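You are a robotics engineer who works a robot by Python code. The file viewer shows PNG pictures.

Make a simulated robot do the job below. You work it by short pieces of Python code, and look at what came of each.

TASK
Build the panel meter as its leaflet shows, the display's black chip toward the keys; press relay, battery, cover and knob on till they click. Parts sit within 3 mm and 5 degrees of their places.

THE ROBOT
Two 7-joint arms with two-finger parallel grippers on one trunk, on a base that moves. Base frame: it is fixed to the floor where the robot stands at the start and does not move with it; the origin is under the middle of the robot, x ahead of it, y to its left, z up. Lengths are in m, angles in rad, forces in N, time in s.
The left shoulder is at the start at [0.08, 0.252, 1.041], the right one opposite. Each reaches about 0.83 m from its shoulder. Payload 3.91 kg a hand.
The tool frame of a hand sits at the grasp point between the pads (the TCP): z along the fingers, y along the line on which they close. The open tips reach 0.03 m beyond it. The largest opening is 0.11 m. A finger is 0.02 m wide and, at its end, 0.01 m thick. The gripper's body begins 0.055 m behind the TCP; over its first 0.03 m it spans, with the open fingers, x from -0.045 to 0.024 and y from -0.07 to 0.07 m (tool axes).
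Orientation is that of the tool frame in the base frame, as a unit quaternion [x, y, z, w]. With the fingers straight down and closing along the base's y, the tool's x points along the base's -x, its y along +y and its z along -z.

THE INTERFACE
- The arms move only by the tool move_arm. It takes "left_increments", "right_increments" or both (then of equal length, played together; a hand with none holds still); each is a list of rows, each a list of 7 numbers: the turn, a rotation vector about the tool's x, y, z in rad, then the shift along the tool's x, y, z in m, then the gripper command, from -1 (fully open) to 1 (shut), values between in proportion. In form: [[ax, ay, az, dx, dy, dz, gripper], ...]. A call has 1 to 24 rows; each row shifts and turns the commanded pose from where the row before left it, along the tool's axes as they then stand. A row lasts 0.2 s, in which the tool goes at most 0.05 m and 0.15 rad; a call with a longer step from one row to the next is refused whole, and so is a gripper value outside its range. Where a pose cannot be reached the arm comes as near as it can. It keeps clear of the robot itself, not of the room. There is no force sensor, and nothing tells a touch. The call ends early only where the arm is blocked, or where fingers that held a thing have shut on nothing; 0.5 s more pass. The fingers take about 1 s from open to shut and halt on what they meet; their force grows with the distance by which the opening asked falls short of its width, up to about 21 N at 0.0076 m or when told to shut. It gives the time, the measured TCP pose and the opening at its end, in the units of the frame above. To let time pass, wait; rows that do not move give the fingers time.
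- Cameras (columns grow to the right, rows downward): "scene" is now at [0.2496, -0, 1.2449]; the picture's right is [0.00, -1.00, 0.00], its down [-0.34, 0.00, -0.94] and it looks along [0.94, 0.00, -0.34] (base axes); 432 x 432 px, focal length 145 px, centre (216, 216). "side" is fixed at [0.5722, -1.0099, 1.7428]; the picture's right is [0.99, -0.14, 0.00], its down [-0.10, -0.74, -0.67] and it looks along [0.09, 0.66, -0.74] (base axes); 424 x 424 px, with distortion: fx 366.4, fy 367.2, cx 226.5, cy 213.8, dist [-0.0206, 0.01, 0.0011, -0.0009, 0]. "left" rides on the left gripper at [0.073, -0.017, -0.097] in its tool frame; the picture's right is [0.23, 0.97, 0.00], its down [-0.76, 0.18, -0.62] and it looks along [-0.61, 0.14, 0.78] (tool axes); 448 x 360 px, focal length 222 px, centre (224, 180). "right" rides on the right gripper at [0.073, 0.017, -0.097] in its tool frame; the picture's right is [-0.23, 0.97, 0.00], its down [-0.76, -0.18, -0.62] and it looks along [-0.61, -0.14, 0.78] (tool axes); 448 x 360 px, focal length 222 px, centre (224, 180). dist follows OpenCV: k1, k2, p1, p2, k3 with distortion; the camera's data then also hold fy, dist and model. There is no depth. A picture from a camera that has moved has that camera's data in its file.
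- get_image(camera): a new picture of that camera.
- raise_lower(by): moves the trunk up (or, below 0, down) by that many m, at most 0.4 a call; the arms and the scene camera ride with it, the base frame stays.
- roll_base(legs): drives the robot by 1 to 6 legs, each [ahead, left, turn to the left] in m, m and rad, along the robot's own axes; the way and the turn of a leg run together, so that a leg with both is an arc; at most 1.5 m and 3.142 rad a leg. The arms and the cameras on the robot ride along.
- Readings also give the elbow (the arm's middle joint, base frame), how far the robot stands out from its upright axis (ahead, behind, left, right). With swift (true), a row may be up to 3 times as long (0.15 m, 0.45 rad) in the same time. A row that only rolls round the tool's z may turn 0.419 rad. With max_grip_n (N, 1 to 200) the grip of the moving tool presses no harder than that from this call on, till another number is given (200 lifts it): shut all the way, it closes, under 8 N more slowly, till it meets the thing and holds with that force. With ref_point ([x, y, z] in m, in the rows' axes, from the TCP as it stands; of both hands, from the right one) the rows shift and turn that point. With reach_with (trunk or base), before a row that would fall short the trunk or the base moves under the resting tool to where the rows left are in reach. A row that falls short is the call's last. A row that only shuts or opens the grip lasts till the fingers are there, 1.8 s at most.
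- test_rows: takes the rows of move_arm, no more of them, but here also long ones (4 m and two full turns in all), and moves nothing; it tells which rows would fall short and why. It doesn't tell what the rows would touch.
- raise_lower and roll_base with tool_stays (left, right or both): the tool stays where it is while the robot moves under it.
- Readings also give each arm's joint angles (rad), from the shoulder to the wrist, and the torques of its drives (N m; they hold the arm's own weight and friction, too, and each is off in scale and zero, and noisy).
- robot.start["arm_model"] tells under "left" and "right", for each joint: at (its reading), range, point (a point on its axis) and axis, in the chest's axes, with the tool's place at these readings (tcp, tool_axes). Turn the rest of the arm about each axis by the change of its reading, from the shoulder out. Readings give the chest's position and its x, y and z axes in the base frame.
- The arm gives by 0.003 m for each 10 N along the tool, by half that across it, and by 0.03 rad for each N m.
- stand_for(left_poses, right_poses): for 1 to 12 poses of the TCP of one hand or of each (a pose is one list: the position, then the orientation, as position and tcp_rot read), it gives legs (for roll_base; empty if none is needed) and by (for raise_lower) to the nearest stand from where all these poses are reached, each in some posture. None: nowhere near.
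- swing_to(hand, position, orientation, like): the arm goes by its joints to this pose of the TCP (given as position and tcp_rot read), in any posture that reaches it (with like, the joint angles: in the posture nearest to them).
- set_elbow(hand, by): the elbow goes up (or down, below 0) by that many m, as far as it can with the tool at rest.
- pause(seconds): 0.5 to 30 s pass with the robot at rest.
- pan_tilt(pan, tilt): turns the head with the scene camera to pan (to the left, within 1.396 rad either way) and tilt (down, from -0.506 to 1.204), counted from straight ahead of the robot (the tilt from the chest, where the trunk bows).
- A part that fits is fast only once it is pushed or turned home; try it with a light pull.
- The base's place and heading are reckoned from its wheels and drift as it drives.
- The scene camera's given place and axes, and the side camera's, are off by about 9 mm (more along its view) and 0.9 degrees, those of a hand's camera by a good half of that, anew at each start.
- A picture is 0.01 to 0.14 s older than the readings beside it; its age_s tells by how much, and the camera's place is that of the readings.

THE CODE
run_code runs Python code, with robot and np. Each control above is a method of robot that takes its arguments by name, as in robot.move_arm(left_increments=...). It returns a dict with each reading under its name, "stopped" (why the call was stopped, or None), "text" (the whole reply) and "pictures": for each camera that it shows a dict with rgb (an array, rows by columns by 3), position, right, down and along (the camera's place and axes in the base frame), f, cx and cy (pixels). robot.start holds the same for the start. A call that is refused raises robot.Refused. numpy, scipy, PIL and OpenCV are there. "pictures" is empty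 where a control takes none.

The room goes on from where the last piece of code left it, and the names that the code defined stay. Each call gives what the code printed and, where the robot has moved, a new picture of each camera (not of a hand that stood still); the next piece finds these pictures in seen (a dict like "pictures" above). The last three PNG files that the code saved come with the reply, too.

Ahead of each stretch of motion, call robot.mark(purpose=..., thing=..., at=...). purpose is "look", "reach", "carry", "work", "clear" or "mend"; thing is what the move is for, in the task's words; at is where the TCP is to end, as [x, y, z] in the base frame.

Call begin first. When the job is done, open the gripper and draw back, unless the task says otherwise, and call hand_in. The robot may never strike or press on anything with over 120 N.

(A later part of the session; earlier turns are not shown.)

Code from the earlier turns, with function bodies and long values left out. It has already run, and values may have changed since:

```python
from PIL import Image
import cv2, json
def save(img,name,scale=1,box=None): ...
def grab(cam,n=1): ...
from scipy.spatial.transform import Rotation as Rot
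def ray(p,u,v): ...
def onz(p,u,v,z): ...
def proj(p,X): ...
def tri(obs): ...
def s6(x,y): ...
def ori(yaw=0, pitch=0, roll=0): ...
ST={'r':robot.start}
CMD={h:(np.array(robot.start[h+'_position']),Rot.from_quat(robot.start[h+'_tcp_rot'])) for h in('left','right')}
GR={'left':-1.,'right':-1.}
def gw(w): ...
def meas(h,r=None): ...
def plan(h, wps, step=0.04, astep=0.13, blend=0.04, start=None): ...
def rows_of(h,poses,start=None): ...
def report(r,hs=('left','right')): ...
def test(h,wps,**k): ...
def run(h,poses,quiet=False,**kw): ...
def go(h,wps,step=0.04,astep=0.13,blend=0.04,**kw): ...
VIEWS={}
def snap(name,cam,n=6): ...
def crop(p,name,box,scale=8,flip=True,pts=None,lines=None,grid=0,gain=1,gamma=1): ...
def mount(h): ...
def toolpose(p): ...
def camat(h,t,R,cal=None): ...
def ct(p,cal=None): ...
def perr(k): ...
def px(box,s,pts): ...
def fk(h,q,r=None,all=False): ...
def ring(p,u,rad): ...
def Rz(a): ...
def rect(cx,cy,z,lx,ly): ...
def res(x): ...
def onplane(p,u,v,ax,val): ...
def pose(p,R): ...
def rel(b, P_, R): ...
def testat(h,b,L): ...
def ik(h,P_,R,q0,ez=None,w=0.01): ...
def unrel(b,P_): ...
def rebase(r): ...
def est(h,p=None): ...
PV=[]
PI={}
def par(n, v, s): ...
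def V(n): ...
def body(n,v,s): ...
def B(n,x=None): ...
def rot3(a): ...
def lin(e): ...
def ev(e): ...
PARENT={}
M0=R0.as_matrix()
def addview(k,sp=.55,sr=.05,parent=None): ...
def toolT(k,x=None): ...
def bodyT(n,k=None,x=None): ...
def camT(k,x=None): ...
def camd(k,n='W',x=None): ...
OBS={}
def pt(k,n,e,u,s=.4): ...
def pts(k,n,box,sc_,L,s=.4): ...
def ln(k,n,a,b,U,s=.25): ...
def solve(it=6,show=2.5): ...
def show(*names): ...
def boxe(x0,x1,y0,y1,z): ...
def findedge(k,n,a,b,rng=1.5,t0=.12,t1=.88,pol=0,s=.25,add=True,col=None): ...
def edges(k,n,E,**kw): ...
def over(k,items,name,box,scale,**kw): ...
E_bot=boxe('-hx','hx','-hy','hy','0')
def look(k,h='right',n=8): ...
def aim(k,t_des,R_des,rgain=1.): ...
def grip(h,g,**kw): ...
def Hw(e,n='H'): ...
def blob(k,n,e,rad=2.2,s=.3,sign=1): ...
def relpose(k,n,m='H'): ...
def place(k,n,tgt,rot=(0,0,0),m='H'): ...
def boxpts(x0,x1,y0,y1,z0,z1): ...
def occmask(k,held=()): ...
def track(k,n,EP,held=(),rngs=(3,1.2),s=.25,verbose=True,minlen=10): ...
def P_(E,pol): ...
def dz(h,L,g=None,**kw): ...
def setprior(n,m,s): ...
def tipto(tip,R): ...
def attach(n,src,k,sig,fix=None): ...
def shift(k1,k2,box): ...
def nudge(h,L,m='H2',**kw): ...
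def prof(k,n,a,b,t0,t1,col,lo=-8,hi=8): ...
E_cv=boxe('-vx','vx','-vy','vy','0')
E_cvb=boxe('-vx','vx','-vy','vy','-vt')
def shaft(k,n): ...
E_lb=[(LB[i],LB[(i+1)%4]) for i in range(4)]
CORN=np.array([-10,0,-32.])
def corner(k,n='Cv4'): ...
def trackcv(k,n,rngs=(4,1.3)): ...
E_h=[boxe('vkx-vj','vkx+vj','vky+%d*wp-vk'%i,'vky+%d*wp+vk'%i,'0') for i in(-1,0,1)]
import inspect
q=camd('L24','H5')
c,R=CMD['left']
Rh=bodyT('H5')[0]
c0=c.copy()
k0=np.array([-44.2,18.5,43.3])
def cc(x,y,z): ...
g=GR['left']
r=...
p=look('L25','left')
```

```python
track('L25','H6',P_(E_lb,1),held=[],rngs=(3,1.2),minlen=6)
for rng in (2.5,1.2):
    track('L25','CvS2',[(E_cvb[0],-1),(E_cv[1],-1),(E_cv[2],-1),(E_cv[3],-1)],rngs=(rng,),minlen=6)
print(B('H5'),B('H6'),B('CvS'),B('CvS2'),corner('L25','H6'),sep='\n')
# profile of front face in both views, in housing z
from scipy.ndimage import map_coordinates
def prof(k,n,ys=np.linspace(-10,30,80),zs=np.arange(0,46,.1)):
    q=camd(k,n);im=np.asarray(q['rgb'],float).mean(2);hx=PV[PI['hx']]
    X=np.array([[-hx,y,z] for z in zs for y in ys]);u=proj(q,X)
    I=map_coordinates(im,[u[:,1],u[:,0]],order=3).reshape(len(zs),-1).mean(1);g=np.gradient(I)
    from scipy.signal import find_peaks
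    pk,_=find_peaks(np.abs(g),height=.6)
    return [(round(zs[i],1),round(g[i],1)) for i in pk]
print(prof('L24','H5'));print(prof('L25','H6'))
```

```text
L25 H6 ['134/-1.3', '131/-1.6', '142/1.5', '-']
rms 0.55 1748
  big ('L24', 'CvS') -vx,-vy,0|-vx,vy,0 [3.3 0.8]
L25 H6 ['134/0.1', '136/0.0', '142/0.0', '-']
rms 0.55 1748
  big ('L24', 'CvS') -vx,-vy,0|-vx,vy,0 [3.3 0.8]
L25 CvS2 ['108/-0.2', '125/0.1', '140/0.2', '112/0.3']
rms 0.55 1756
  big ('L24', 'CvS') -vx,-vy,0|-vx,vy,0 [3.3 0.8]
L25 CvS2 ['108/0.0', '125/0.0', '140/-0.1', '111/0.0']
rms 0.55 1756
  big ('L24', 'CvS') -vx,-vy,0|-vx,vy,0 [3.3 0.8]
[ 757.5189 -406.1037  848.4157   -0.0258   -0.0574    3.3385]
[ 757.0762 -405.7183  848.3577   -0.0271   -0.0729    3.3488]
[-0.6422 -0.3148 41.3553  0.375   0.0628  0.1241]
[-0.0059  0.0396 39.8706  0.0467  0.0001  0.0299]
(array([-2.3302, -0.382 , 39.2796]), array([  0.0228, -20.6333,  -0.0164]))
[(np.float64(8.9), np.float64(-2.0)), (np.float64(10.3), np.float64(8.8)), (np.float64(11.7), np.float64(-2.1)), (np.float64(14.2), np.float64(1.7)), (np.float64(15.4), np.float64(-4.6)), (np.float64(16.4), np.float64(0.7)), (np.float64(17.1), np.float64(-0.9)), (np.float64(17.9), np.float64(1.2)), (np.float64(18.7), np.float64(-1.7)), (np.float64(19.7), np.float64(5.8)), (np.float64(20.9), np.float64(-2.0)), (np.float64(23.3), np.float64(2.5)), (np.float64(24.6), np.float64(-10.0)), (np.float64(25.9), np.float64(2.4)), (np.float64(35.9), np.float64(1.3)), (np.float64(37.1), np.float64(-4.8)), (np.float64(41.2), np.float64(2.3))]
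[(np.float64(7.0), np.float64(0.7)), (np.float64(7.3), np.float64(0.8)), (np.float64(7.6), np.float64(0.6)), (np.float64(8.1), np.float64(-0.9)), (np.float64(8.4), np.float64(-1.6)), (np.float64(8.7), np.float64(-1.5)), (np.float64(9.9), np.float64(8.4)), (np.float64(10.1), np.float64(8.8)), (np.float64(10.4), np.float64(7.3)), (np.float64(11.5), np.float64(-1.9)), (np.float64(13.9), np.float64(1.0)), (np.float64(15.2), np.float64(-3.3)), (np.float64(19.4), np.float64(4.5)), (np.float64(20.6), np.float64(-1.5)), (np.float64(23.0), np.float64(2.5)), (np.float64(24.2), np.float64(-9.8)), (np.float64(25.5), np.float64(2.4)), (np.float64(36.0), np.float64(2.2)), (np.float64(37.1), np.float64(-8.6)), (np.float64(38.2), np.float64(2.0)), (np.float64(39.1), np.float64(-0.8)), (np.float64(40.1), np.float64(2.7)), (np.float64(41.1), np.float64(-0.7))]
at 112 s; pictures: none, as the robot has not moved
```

```python
robot.mark(purpose='clear',thing='cover',at=[float(a) for a in cc(-25,-8,85)])
r=run('left',[(cc(*a),R,g) for a in [(-3,0,40),(-6,-1,62),(-25,-8,85)]])
p=look('L26','left')
PARENT['CvS3']='H6';body('CvS3',[0,0,40.5,0,0,0],[1,1,2,1.5,1.5,1])
track('L26','H6',P_(E_lb,1),held=[],rngs=(3,1.2),minlen=6)
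for rng in (2.5,1.2):
    track('L26','CvS3',[(E_cvb[0],-1),(E_cv[1],-1),(E_cv[2],-1),(E_cv[3],-1)],rngs=(rng,),minlen=6)
print(B('CvS3'));print([(float(a),float(b)) for a,b in prof('L26','H6')])
crop(p,'b.png',(120,0,380,160),5,flip=False,grid=10,gamma=.6)
```

```text
t 112.7 stopped None base [0.1635, -0.8273, -0.25] chest [0.2229, -0.8425, 1.0533]
left [ 0.7327 -0.4155  0.9663] err mm [-0.6219 -0.7991  0.0089] rot err deg [ 0.21 -0.15  0.18] w 0.0294 
  elbow [0.4087, -0.2886, 1.0503] q [2.217, 1.574, -1.316, 1.885, -1.67, 1.592, -2.545] 
  tau [7.29, -1.85, 7.81, -0.94, -0.14, -0.11, -0.11]
L26 [ 0.7326 -0.4165  0.966 ] cam-cmd [-0.7052 -1.7645 -0.3249] [ 0.109  -0.1975  0.0485] read-cam [0.0833 0.9654 0.3337] [0.1039 0.0503 0.1366]
L26 H6 ['144/0.4', '129/1.3', '143/-0.4', '147/-1.3']
rms 0.55 1764
  big ('L24', 'CvS') -vx,-vy,0|-vx,vy,0 [3.3 0.8]
L26 H6 ['144/0.0', '133/0.1', '143/0.0', '148/-0.1']
rms 0.55 1764
  big ('L24', 'CvS') -vx,-vy,0|-vx,vy,0 [3.3 0.8]
L26 CvS3 ['109/-0.4', '106/0.2', '95/0.3', '88/0.0']
rms 0.55 1772
  big ('L24', 'CvS') -vx,-vy,0|-vx,vy,0 [3.3 0.8]
L26 CvS3 ['109/0.0', '106/0.0', '95/0.0', '87/0.0']
rms 0.55 1772
  big ('L24', 'CvS') -vx,-vy,0|-vx,vy,0 [3.3 0.8]
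[-0.1274 -0.0785 40.2586  0.0399  0.0489 -0.0197]
[(8.0, -1.3), (10.0, 6.3), (12.0, -1.5), (13.5, 1.0), (15.3, -2.5), (19.3, 2.9), (21.1, -1.0), (22.5, 1.9), (24.3, -7.0), (26.1, 1.7), (35.5, 1.4), (37.3, -5.7), (40.1, 2.1)]
at 113 s; pictures: scene, left, side, b.png
```

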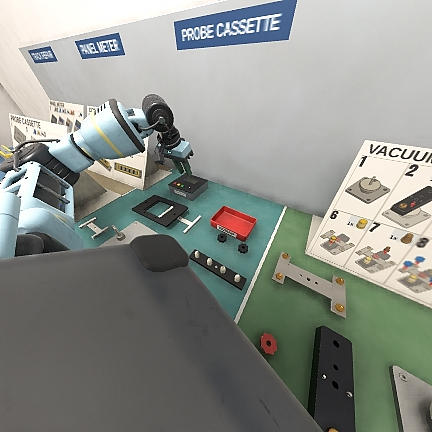

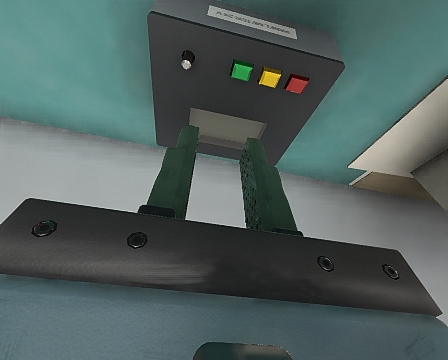

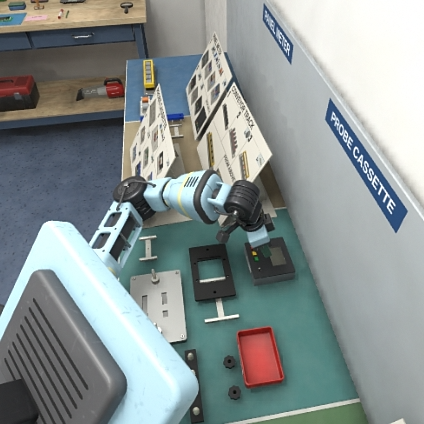

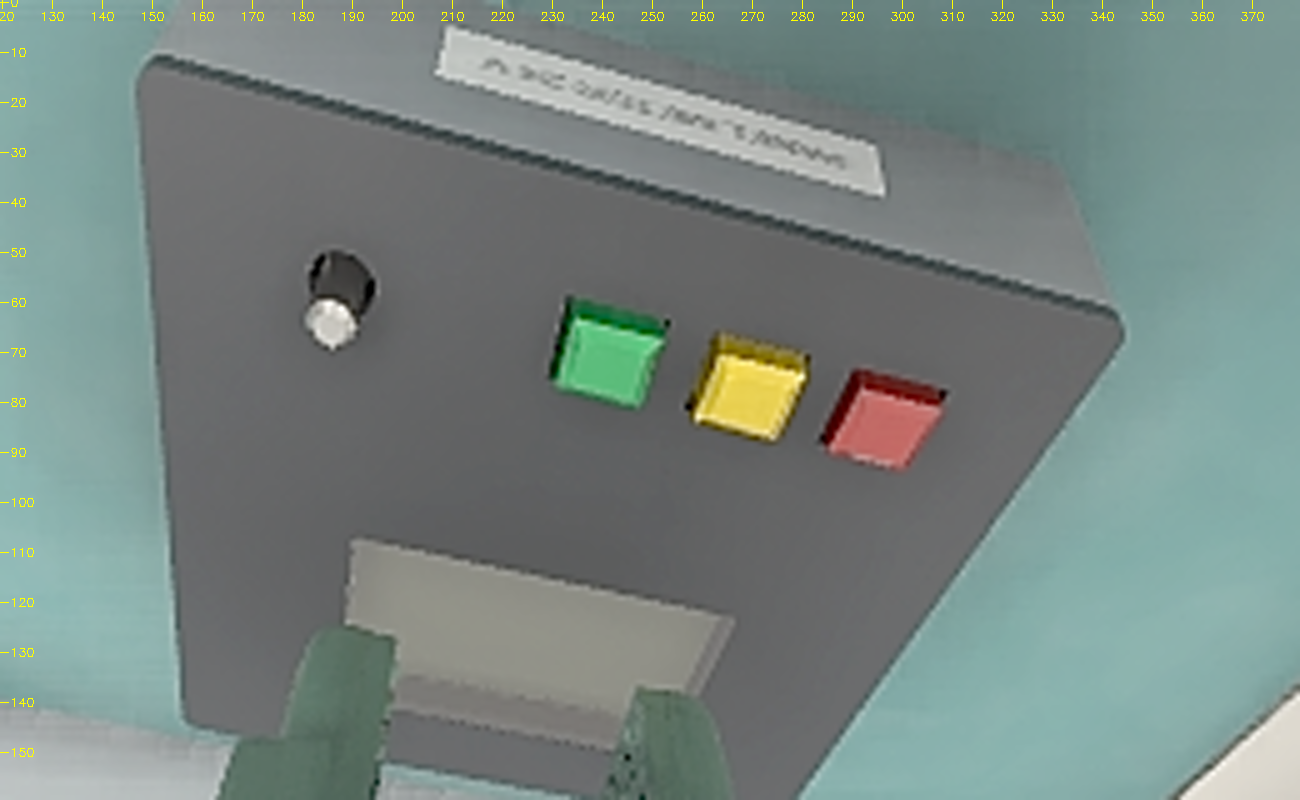

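```python
OBS[('L24','CvS')].pop('-vx,-vy,0|-vx,vy,0',None)
Kp=np.array([0.503,0.29,0.858])
tiles=[]
for k in ['L0','L1','L2','L3','L4','L6','L7','L8','S1','S2','S3','S4','S5','D1','R0','R1']:
    v=VIEWS[k]
    try:
        u=proj(v,Kp)[0]
    except Exception as e:
        print(k,e);continue
    d=np.dot(Kp-np.array(v['position']),v['along'])
    print(k,u.round(1),round(d,3),np.round(v['position'],3))
    H_,W_=v['rgb'].shape[:2]
    if d>0 and 0<u[0]<W_ and 0<u[1]<H_:
        a=np.pad(np.asarray(v['rgb']),((40,40),(40,40),(0,0)));x,y=int(u[0])+40,int(u[1])+40
        t=cv2.resize(a[y-30:y+30,x-30:x+30],None,fx=5,fy=5,interpolation=cv2.INTER_CUBIC).copy();cv2.putText(t,k,(5,20),0,.7,(255,255,0),2);tiles.append(t)
while len(tiles)%4:tiles.append(np.zeros_like(tiles[0]))
Image.fromarray(np.vstack([np.hstack(tiles[i:i+4]) for i in range(0,len(tiles),4)])).save('a.png')
crop(VIEWS['L1'],'b.png',(0,0,448,360),2.5,flip=False,grid=50)
crop(VIEWS['S4'],'c.png',(0,0,432,432),2.5,flip=False,grid=50)
```

```text
L0 [354.9 164.9] 0.517 [ 0.286 -0.074  1.284]
L1 [  74.4 -275.5] 0.139 [0.485 0.413 1.165]
L2 [ 2.5 36.3] 0.193 [0.438 0.472 1.087]
L3 [-82.9  82.2] 0.144 [0.432 0.479 1.011]
L4 [-145.6   96.8] 0.12 [0.43 0.48 0.98]
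L6 [-61.   83.2] 0.156 [0.427 0.481 1.022]
L7 [ 37.2 143.3] 0.271 [0.291 0.447 1.098]
L8 [176.3 236.8] 0.384 [0.234 0.107 1.098]
S1 [102.5 323.9] 0.37 [ 0.25  -0.     1.244]
S2 [102.5 324. ] 0.37 [ 0.25  -0.     1.244]
S3 [102.7 323.9] 0.37 [0.25  0.    1.244]
S4 [-140.3  333.5] 0.272 [ 0.386 -0.37   1.205]
S5 [-139.7  333.5] 0.272 [ 0.385 -0.37   1.205]
D1 [167.5 127.5] 1.514 [ 0.572 -1.01   1.743]
R0 [671.4  99.4] 0.332 [ 0.24  -0.337  1.192]
R1 [764.1 136.2] 0.369 [ 0.525 -0.625  1.191]
at 113 s; pictures: a.png, b.png, c.png
```

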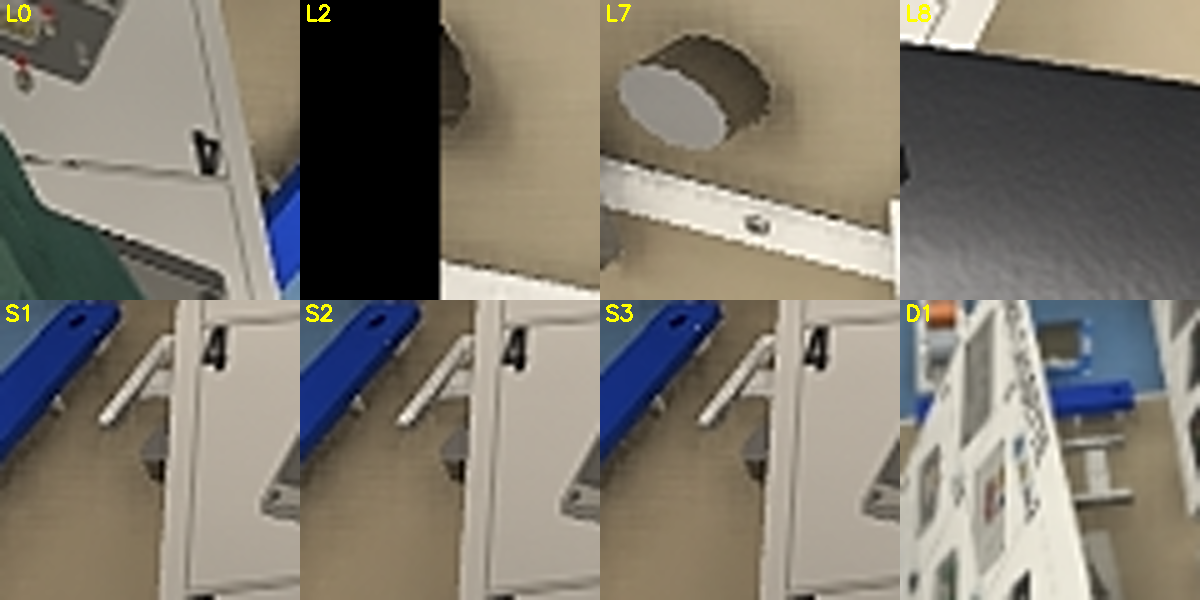

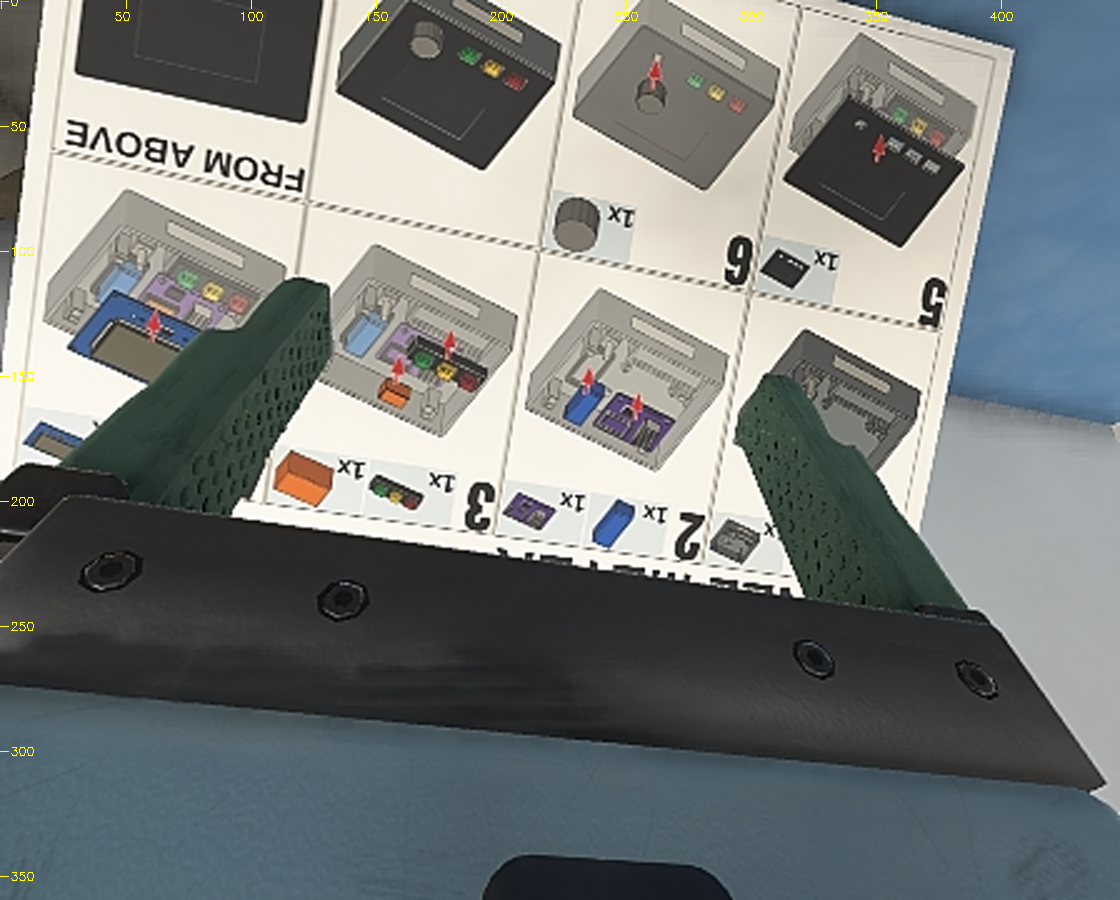

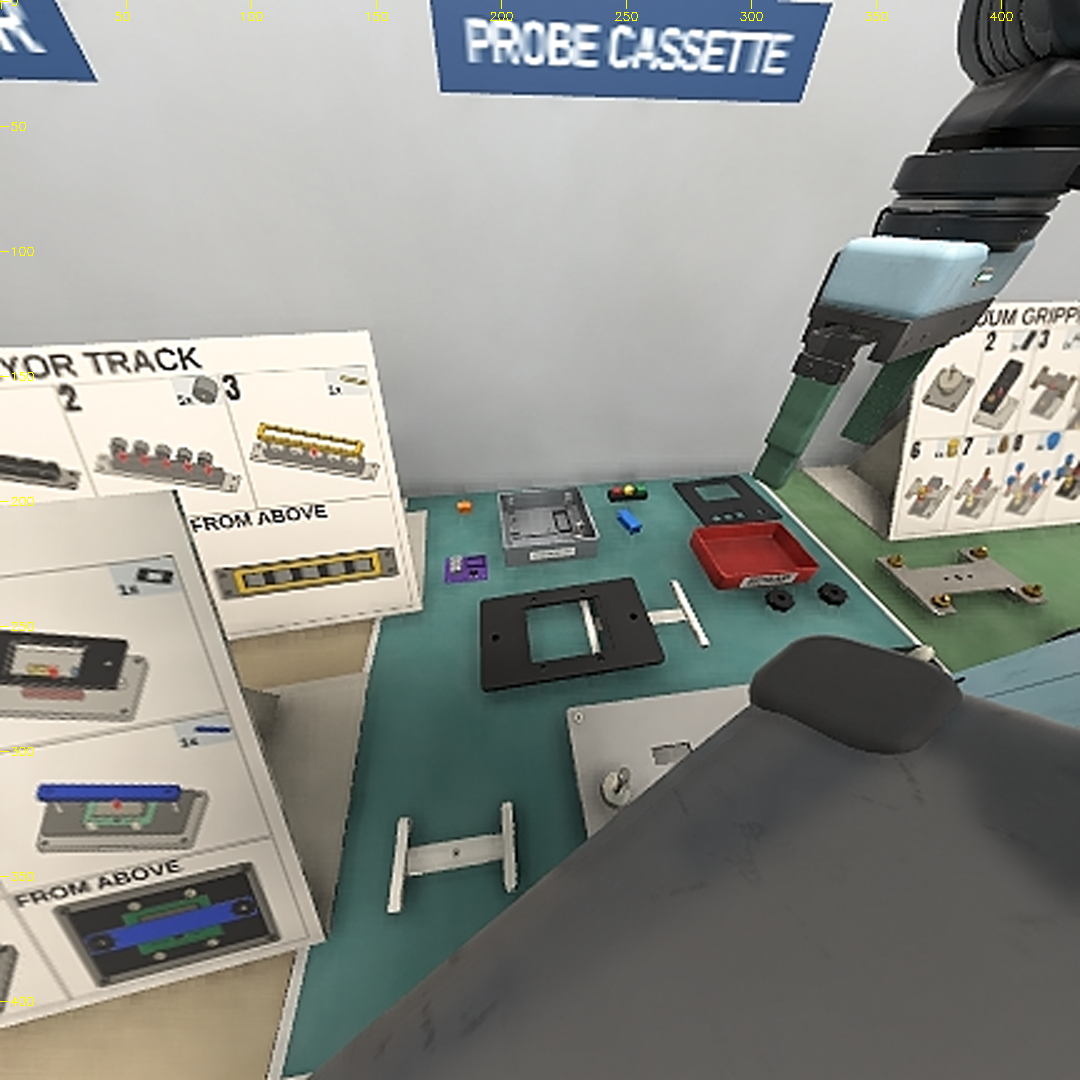

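```python
crop(VIEWS['L7'],'a.png',(0,0,448,260),2.8,flip=False,grid=20)
crop(VIEWS['L7'],'b.png',(0,105,70,175),14,flip=False,grid=10)
crop(VIEWS['L8'],'c.png',(0,0,448,260),2.8,flip=False,grid=20)
```

```text
at 113 s; pictures: a.png, b.png, c.png
```

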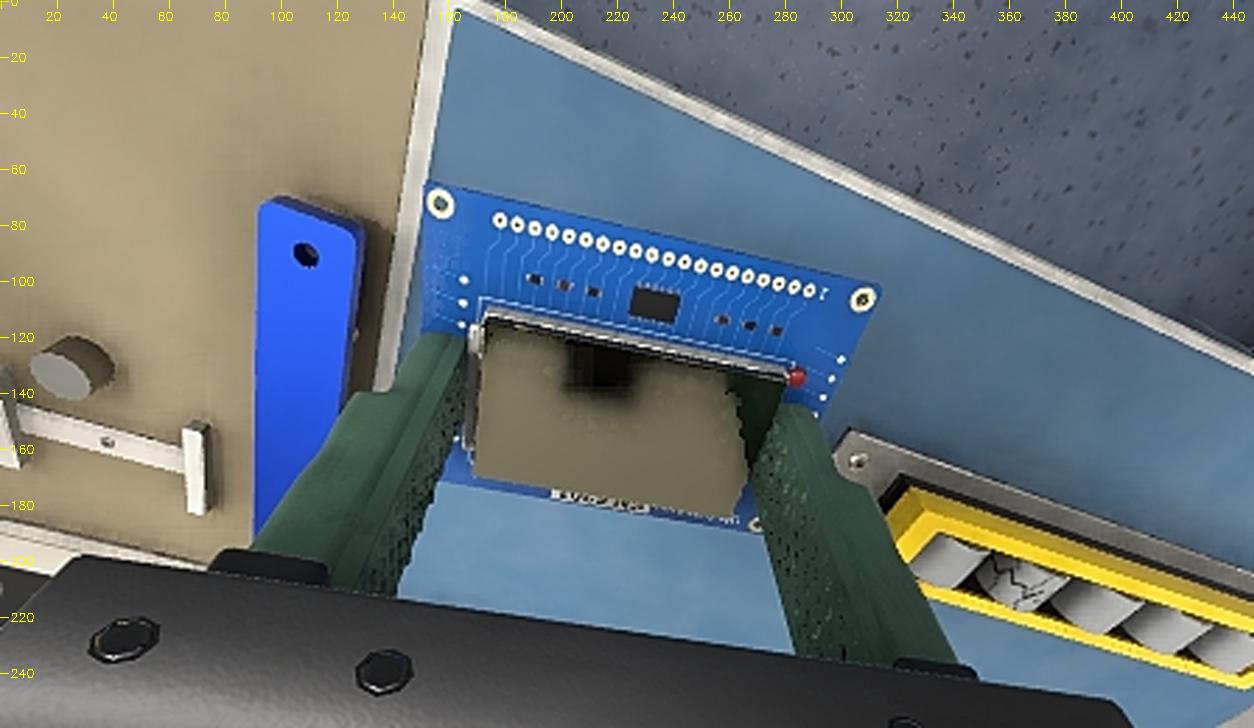

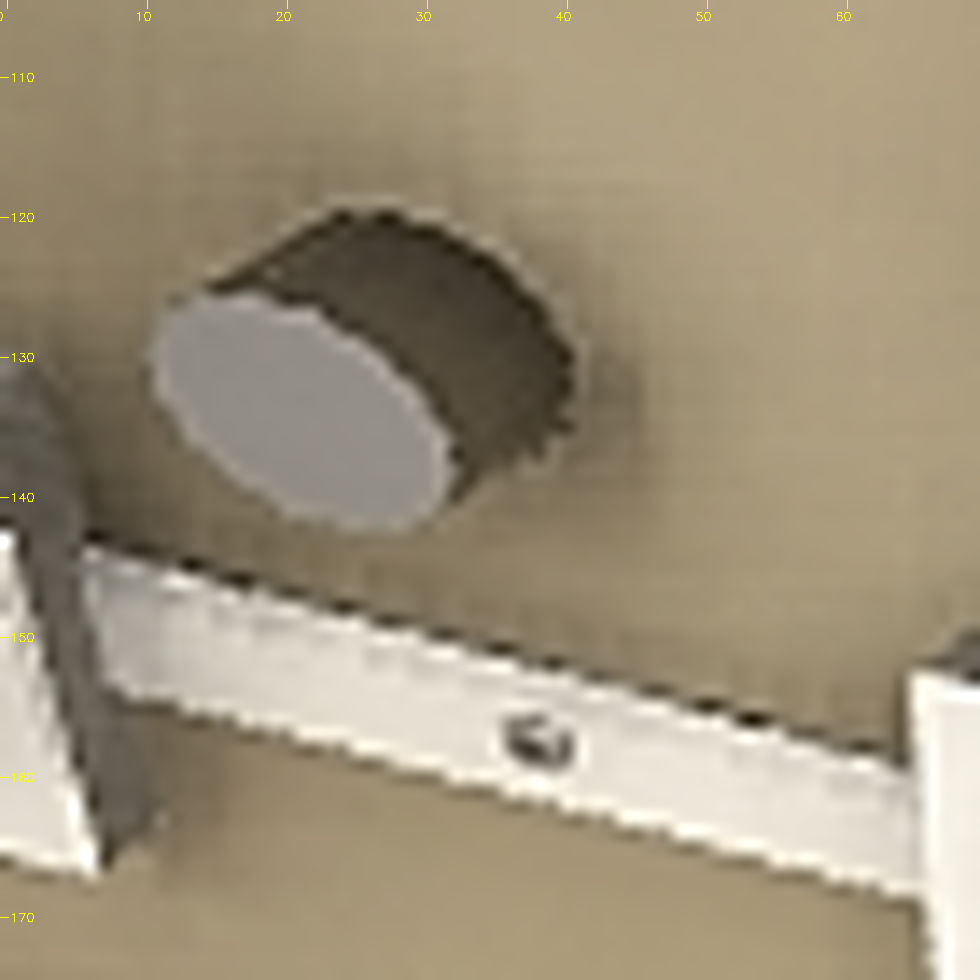

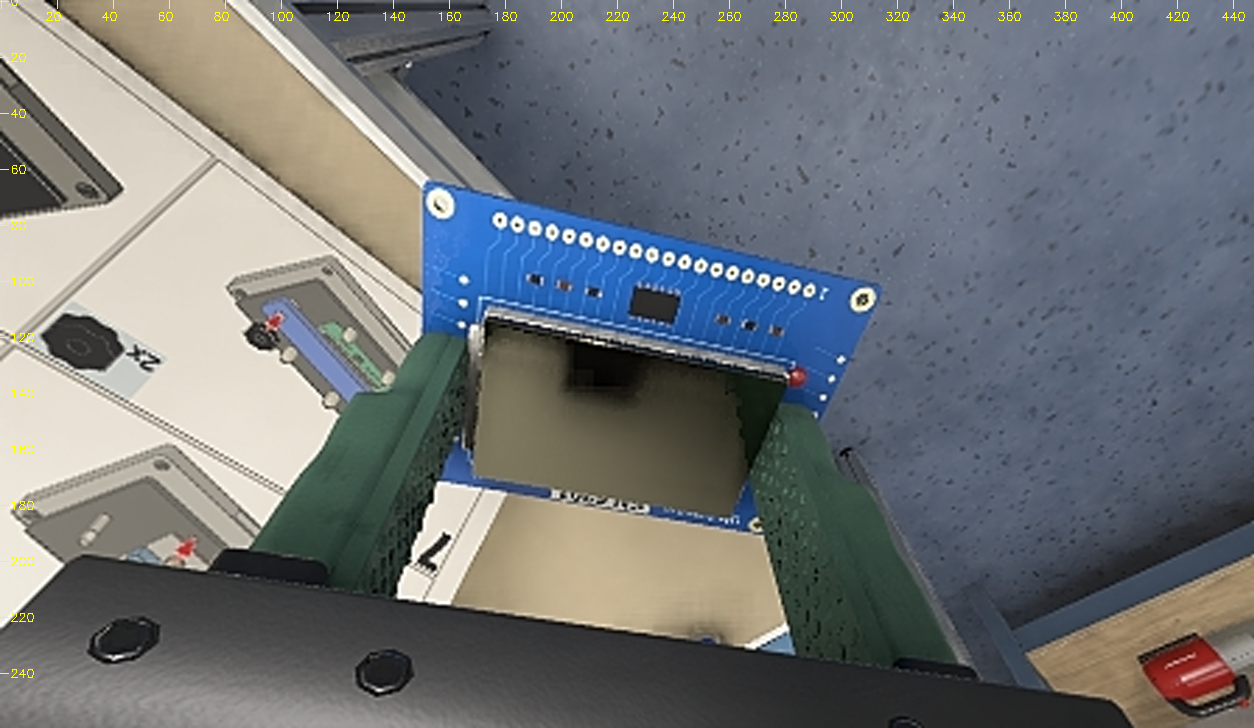

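```python
try:
    q=camd('L7','W');sc=1
except Exception as e:
    print(e);addview('L7');q=camd('L7','W')
b=onz(q,30.3,128,848.3);print('bottom',b)
for h in (12,14,16,18,20):
    print(h,onz(q,21.1,134.1,848.3+h),[np.linalg.norm(onz(q,*u,848.3+h)-onz(q,21.1,134.1,848.3+h)).round(1) for u in [(10.4,130.5),(16,125.5),(31.8,137.5),(26,142.6),(25,128.7),(17,139.3)]])
for u,z in [((64.5,152.5),860),((67,183),860),((73,183),860),((6.5,167),860),((0,142.5),860),((6,143.5),852),((64,159.5),852),((38,157.5),852),((92,73),862),((90,188),862),((0,185),849),((70,201),849)]:print(u,onz(q,*u,z))
crop(VIEWS['S1'],'a.png',(0,150,432,432),2.8,flip=False,grid=20)
crop(VIEWS['D1'],'b.png',(110,20,290,250),5,flip=False,grid=10)
crop(VIEWS['L0'],'c.png',(0,0,448,360),2.5,flip=False,grid=20)
```

```text
'vL7_x'
bottom [491.0389 282.7506 848.3   ]
12 [494.221  280.0418 860.3   ] [np.float64(10.7), np.float64(10.8), np.float64(11.0), np.float64(11.2), np.float64(10.7), np.float64(11.0)]
14 [492.5219 281.4783 862.3   ] [np.float64(10.6), np.float64(10.7), np.float64(10.9), np.float64(11.1), np.float64(10.7), np.float64(10.9)]
16 [490.8228 282.9147 864.3   ] [np.float64(10.5), np.float64(10.6), np.float64(10.8), np.float64(11.1), np.float64(10.6), np.float64(10.8)]
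18 [489.1237 284.3512 866.3   ] [np.float64(10.4), np.float64(10.5), np.float64(10.7), np.float64(11.0), np.float64(10.5), np.float64(10.7)]
20 [487.4246 285.7876 868.3   ] [np.float64(10.3), np.float64(10.4), np.float64(10.6), np.float64(10.9), np.float64(10.4), np.float64(10.6)]
(64.5, 152.5) [502.9111 325.733  860.    ]
(67, 183) [555.3464 327.4065 860.    ]
(73, 183) [552.2555 335.0241 860.    ]
(6.5, 167) [555.2695 255.688  860.    ]
(0, 142.5) [516.6098 255.0126 860.    ]
(6, 143.5) [522.9893 255.0012 852.    ]
(64, 159.5) [521.9787 320.6018 852.    ]
(38, 157.5) [531.2676 289.5283 852.    ]
(92, 73) [391.8092 354.2861 862.    ]
(90, 188) [551.0288 357.7405 862.    ]
(0, 185) [607.8668 232.2732 849.    ]
(70, 201) [605.1374 325.1059 849.    ]
at 113 s; pictures: a.png, b.png, c.png
```

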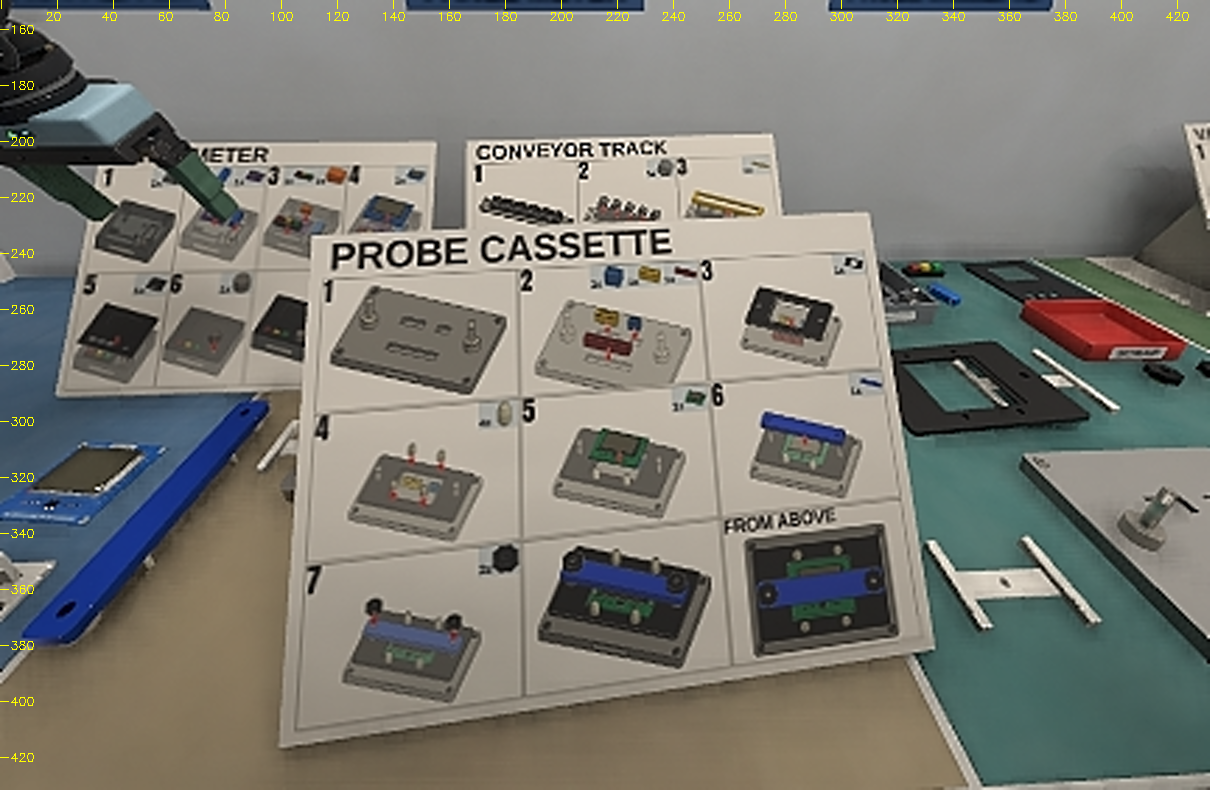

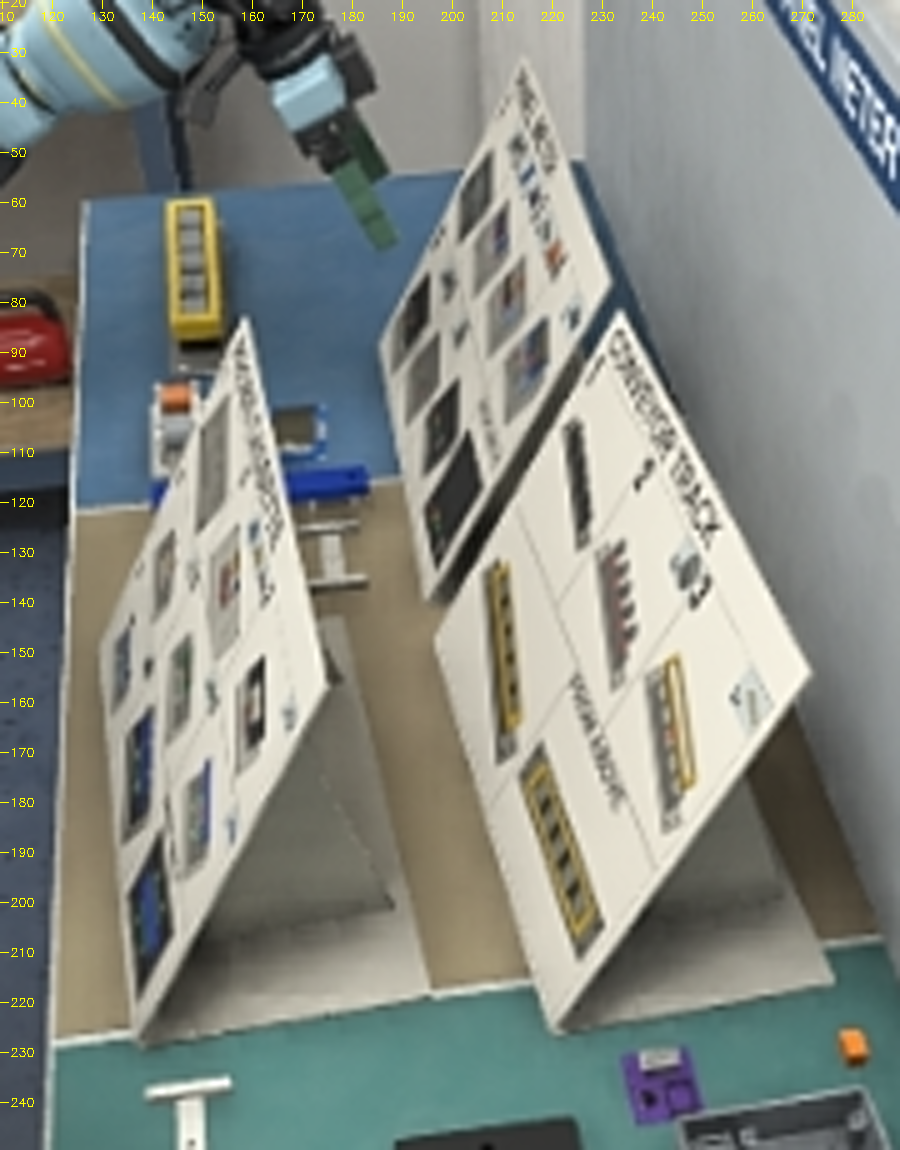

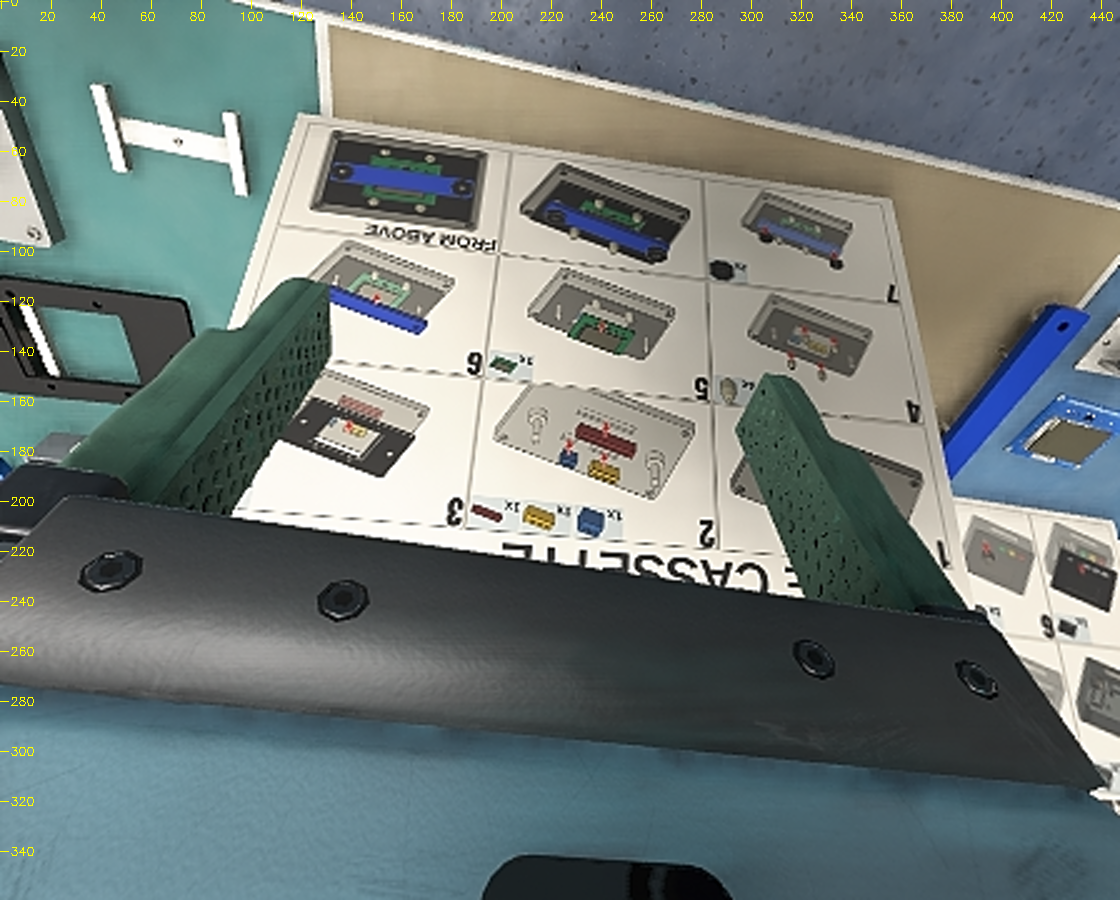

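```python
def tri2(L):
    A=np.zeros((3,3));b=np.zeros(3)
    for k,u in L:
        o,d=ray(VIEWS[k],*u);d=d/np.linalg.norm(d);M=np.eye(3)-np.outer(d,d);A+=M;b+=M@o
    return np.linalg.solve(A,b)
print('top left',tri2([('S1',(110.5,234)),('D1',(158.5,83))]))
print('bot left',tri2([('S1',(99.5,416)),('L0',(357,79)),('D1',(129.5,150))]),onz(VIEWS['L0'],357,79,.85),onz(VIEWS['S1'],99.5,416,.85))
print('top right',tri2([('S1',(310.5,226)),('D1',(175.5,157))]))
print('bot right',tri2([('S1',(333.5,382)),('L0',(119,45)),('D1',(137.5,228))]),onz(VIEWS['L0'],119,45,.85))
print('knob S1',proj(VIEWS['S1'],[0.491,0.2935,0.8563]))
```

```text
top left [0.4989 0.1997 1.1109]
bot left [0.3494 0.1933 0.8406] [0.3362 0.1888 0.85  ] [0.3616 0.1932 0.85  ]
top right [ 0.5432 -0.214   1.1094]
bot right [ 0.3916 -0.2305  0.8477] [ 0.3799 -0.2333  0.85  ]
knob S1 [[ 97.7515 329.4207]]
at 113 s; pictures: none, as the robot has not moved
```

```python
v=VIEWS['D1']
box_=np.array([[-0.36,-1.2,0],[-0.36,0.25,0],[0.33,0.25,0],[0.33,-1.2,0],[-0.36,-1.2,0]])
crop(v,'a.png',(0,0,424,424),2.2,flip=False,lines=[proj(v,box_)],gamma=.7)
p=grab('side',3);crop(p,'b.png',(0,0,424,424),2.2,flip=False,lines=[proj(p,box_)],gamma=.7)
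bK=[0.0,-0.11,0.0]
print(testat('left',bK,[(np.array([0.31,0.31,0.965]),ori(0,10)),(np.array([0.47,0.295,0.93]),ori(0,10)),(np.array([0.486,0.283,0.883]),ori(0,10))]))
b=ST['r']['robot x, y, heading'];Z=Rot.from_euler('z',b[2])
Ptr=Z.apply([0.31,0.42,0.965])+[b[0],b[1],0];Rtr=Z*ori(0,10);print(Ptr)
q=np.array(ST['r']['left_joint angles'])
for P_,R_ in [(Ptr,Rtr),(Z.apply([0.486,0.393,0.883])+[b[0],b[1],0],Rtr)]:
    q,e=ik('left',P_,R_,q);print(q.round(2),e,(Z.inv().apply(fk('left',q,all=True)[2]-[b[0],b[1],0])).round(3))
P_=lambda E,pol:[(e,pol) for e in E]
```

```text
every row is in reach
[ 0.5678 -0.4971  0.965 ]
[ 2.28  1.77 -1.24  2.42 -1.35  1.75 -2.47] 2.8794434717453498e-06 [[0.078 0.182 1.042]
 [0.077 0.252 1.042]
 [0.057 0.35  1.04 ]
 [0.037 0.584 1.047]
 [0.125 0.548 1.087]
 [0.277 0.42  1.152]
 [0.287 0.42  1.098]]
[ 2.09  1.29 -1.41  1.98 -1.66  1.53 -2.46] 3.2162407887557037e-06 [[0.078 0.182 1.042]
 [0.077 0.252 1.042]
 [0.105 0.348 1.04 ]
 [0.198 0.564 1.039]
 [0.292 0.525 1.05 ]
 [0.453 0.393 1.07 ]
 [0.463 0.393 1.016]]
at 113 s; pictures: scene, side, a.png, b.png
```

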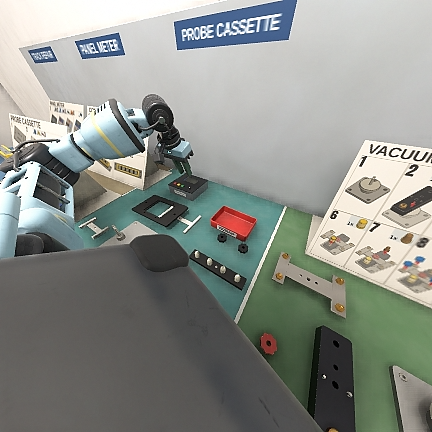

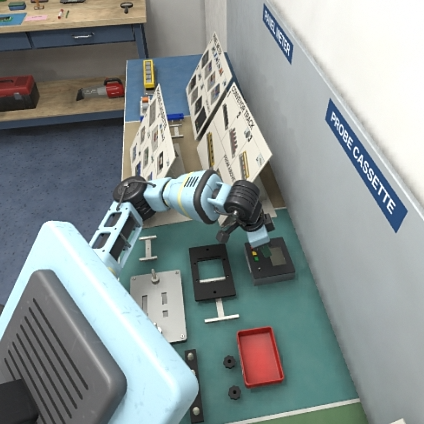

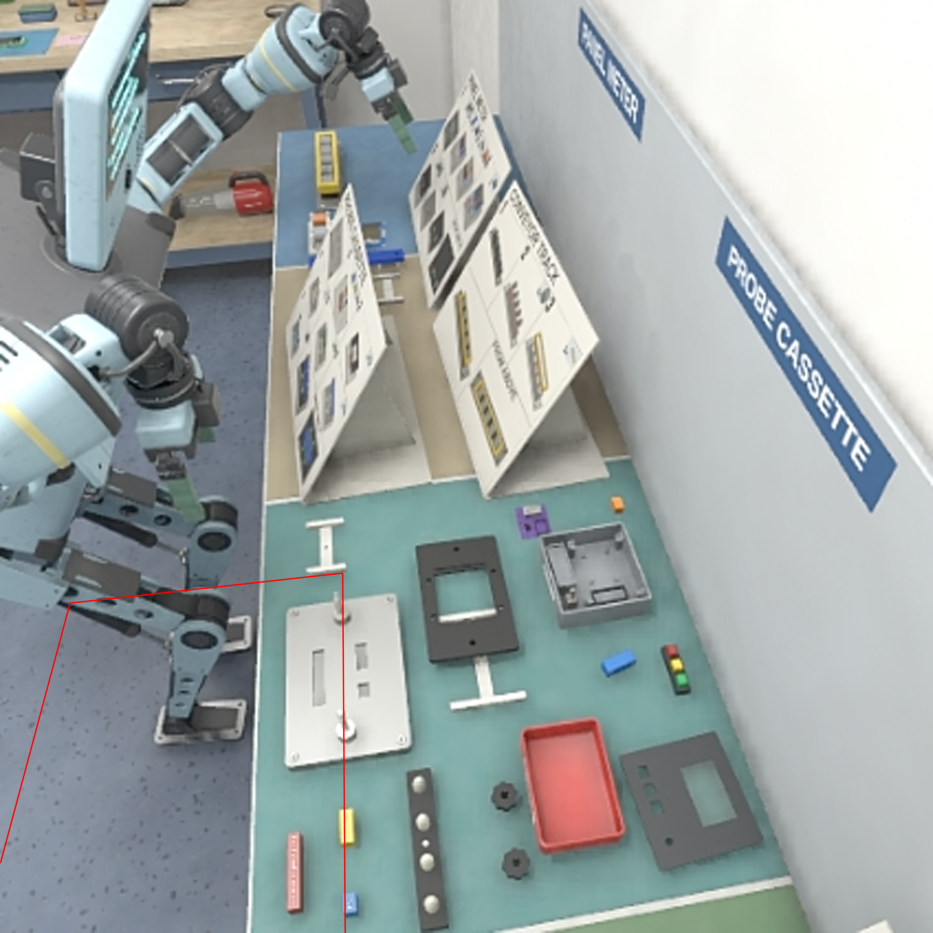

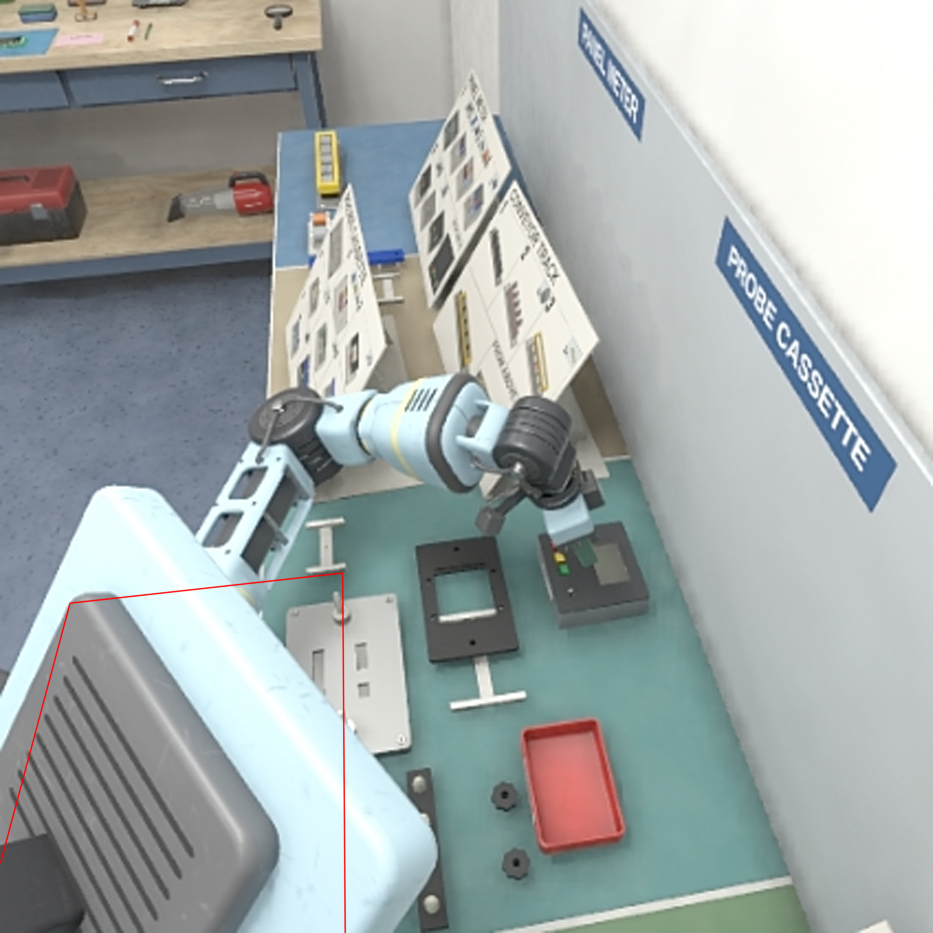

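```python
robot.mark(purpose='reach',thing='knob',at=[0.484,0.285,0.885])
b=ST['r']['robot x, y, heading'];Z=Rot.from_euler('z',b[2])
Ptr=Z.apply([0.32,0.43,0.965])+[b[0],b[1],0];Rtr=Z*ori(-8,15)
wps=[(Ptr,Rtr,gw(0.036))]
print(test('left',wps))
r=go('left',wps)
print(r['text'])
```

```text
every row is in reach
t 114.3 stopped None base [0.1635, -0.8273, -0.25] chest [0.2229, -0.8424, 1.0531]
left [ 0.5815 -0.4897  0.9636] err mm [ 1.5643  0.1369 -1.4   ] rot err deg [-0.22  0.05  0.2 ] w 0.036 
  elbow [0.3279, -0.2676, 1.0385] q [2.349, 1.819, -1.312, 2.396, -1.384, 1.669, -2.683] 
  tau [1.48, -3.68, 5.78, -1.98, -0.03, -0.08, -0.1]
t: 114.3
left_position: [0.5815, -0.4897, 0.9636]
left_tcp_rot: [0.19, 0.973, -0.027, 0.128]
left_gripper_width: 0.036
left_joint angles: [2.349, 1.819, -1.312, 2.396, -1.384, 1.669, -2.683]
left_joint torques: [1.48, -3.68, 5.78, -1.98, -0.03, -0.08, -0.1]
left_elbow: [0.3279, -0.2676, 1.0385]
right_position: [0.3216, -1.3328, 0.9649]
right_tcp_rot: [0.237, 0.97, -0.011, 0.043]
right_gripper_width: 0.0571
right_joint angles: [2.396, 1.866, -1.316, 2.393, 1.824, -1.885, 0.787]
right_joint torques: [3.08, -2.97, 6.0, -1.66, 0.04, 0.17, 0.16]
right_elbow: [0.0295, -1.3888, 1.0298]
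left joints allow a turn about the tool's z of: [0.175, -5.585]
trunk travel left (down, up): [-0.303, 0.211]
robot x, y, heading: [0.1635, -0.8273, -0.25]
stands out: [0.405, 0.315, 0.651, 0.648]
chest position: [0.2229, -0.8424, 1.0531]
chest axes: [[0.8088, -0.2043, -0.5515], [0.2449, 0.9696, -0.0001], [0.5347, -0.135, 0.8342]]
head pan, tilt: [0.848, 0.749]
at 114 s; pictures: scene, left, side
```

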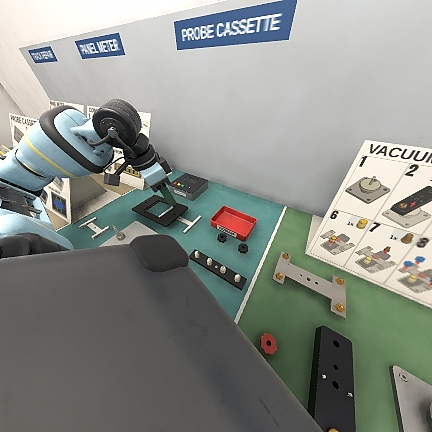

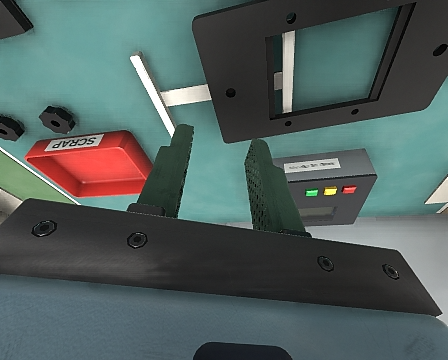

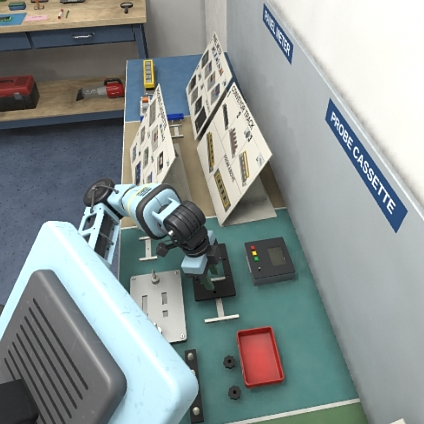

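```python
r=robot.roll_base(legs=[[-0.175,0.028,0.25],[0,0.68,0]])
rebase(r);print(r['stopped'])
p=look('L27','left')
crop(p,'a.png',(0,0,448,260),2.8,flip=False,grid=20)
```

```text
t 121.5 stopped None base [-0.0087, -0.1252, 0.008] chest [0.0555, -0.1251, 1.0523]
left [0.3149 0.3067 0.9649] err mm [ 7.0502 -0.6462 -0.1   ] rot err deg [-0.03  0.03 -0.1 ] w 0.036 
  elbow [0.0159, 0.4556, 1.0399] q [2.347, 1.817, -1.311, 2.396, -1.384, 1.674, -2.679] 
  tau [2.27, -3.22, 5.97, -1.9, -0.1, -0.15, -0.06]
right [ 0.2734 -0.5762  0.9652] err mm [ 1.2833 -1.9184  0.0356] rot err deg [-0.04  0.06 -0.27] w 0.0571 
  elbow [0.0037, -0.7035, 1.0324] q [2.396, 1.866, -1.318, 2.393, 1.824, -1.885, 0.787] 
  tau [2.98, -3.22, 6.07, -1.65, 0.0, 0.14, 0.16]
None
L27 [0.3134 0.3056 0.964 ] cam-cmd [ 5.5308 -1.7199 -0.9829] [ 0.023   0.1085 -0.0042] read-cam [1.5194 1.0737 0.8829] [-0.0568 -0.083  -0.0948]
at 121 s; pictures: scene, right, left, side, a.png
```

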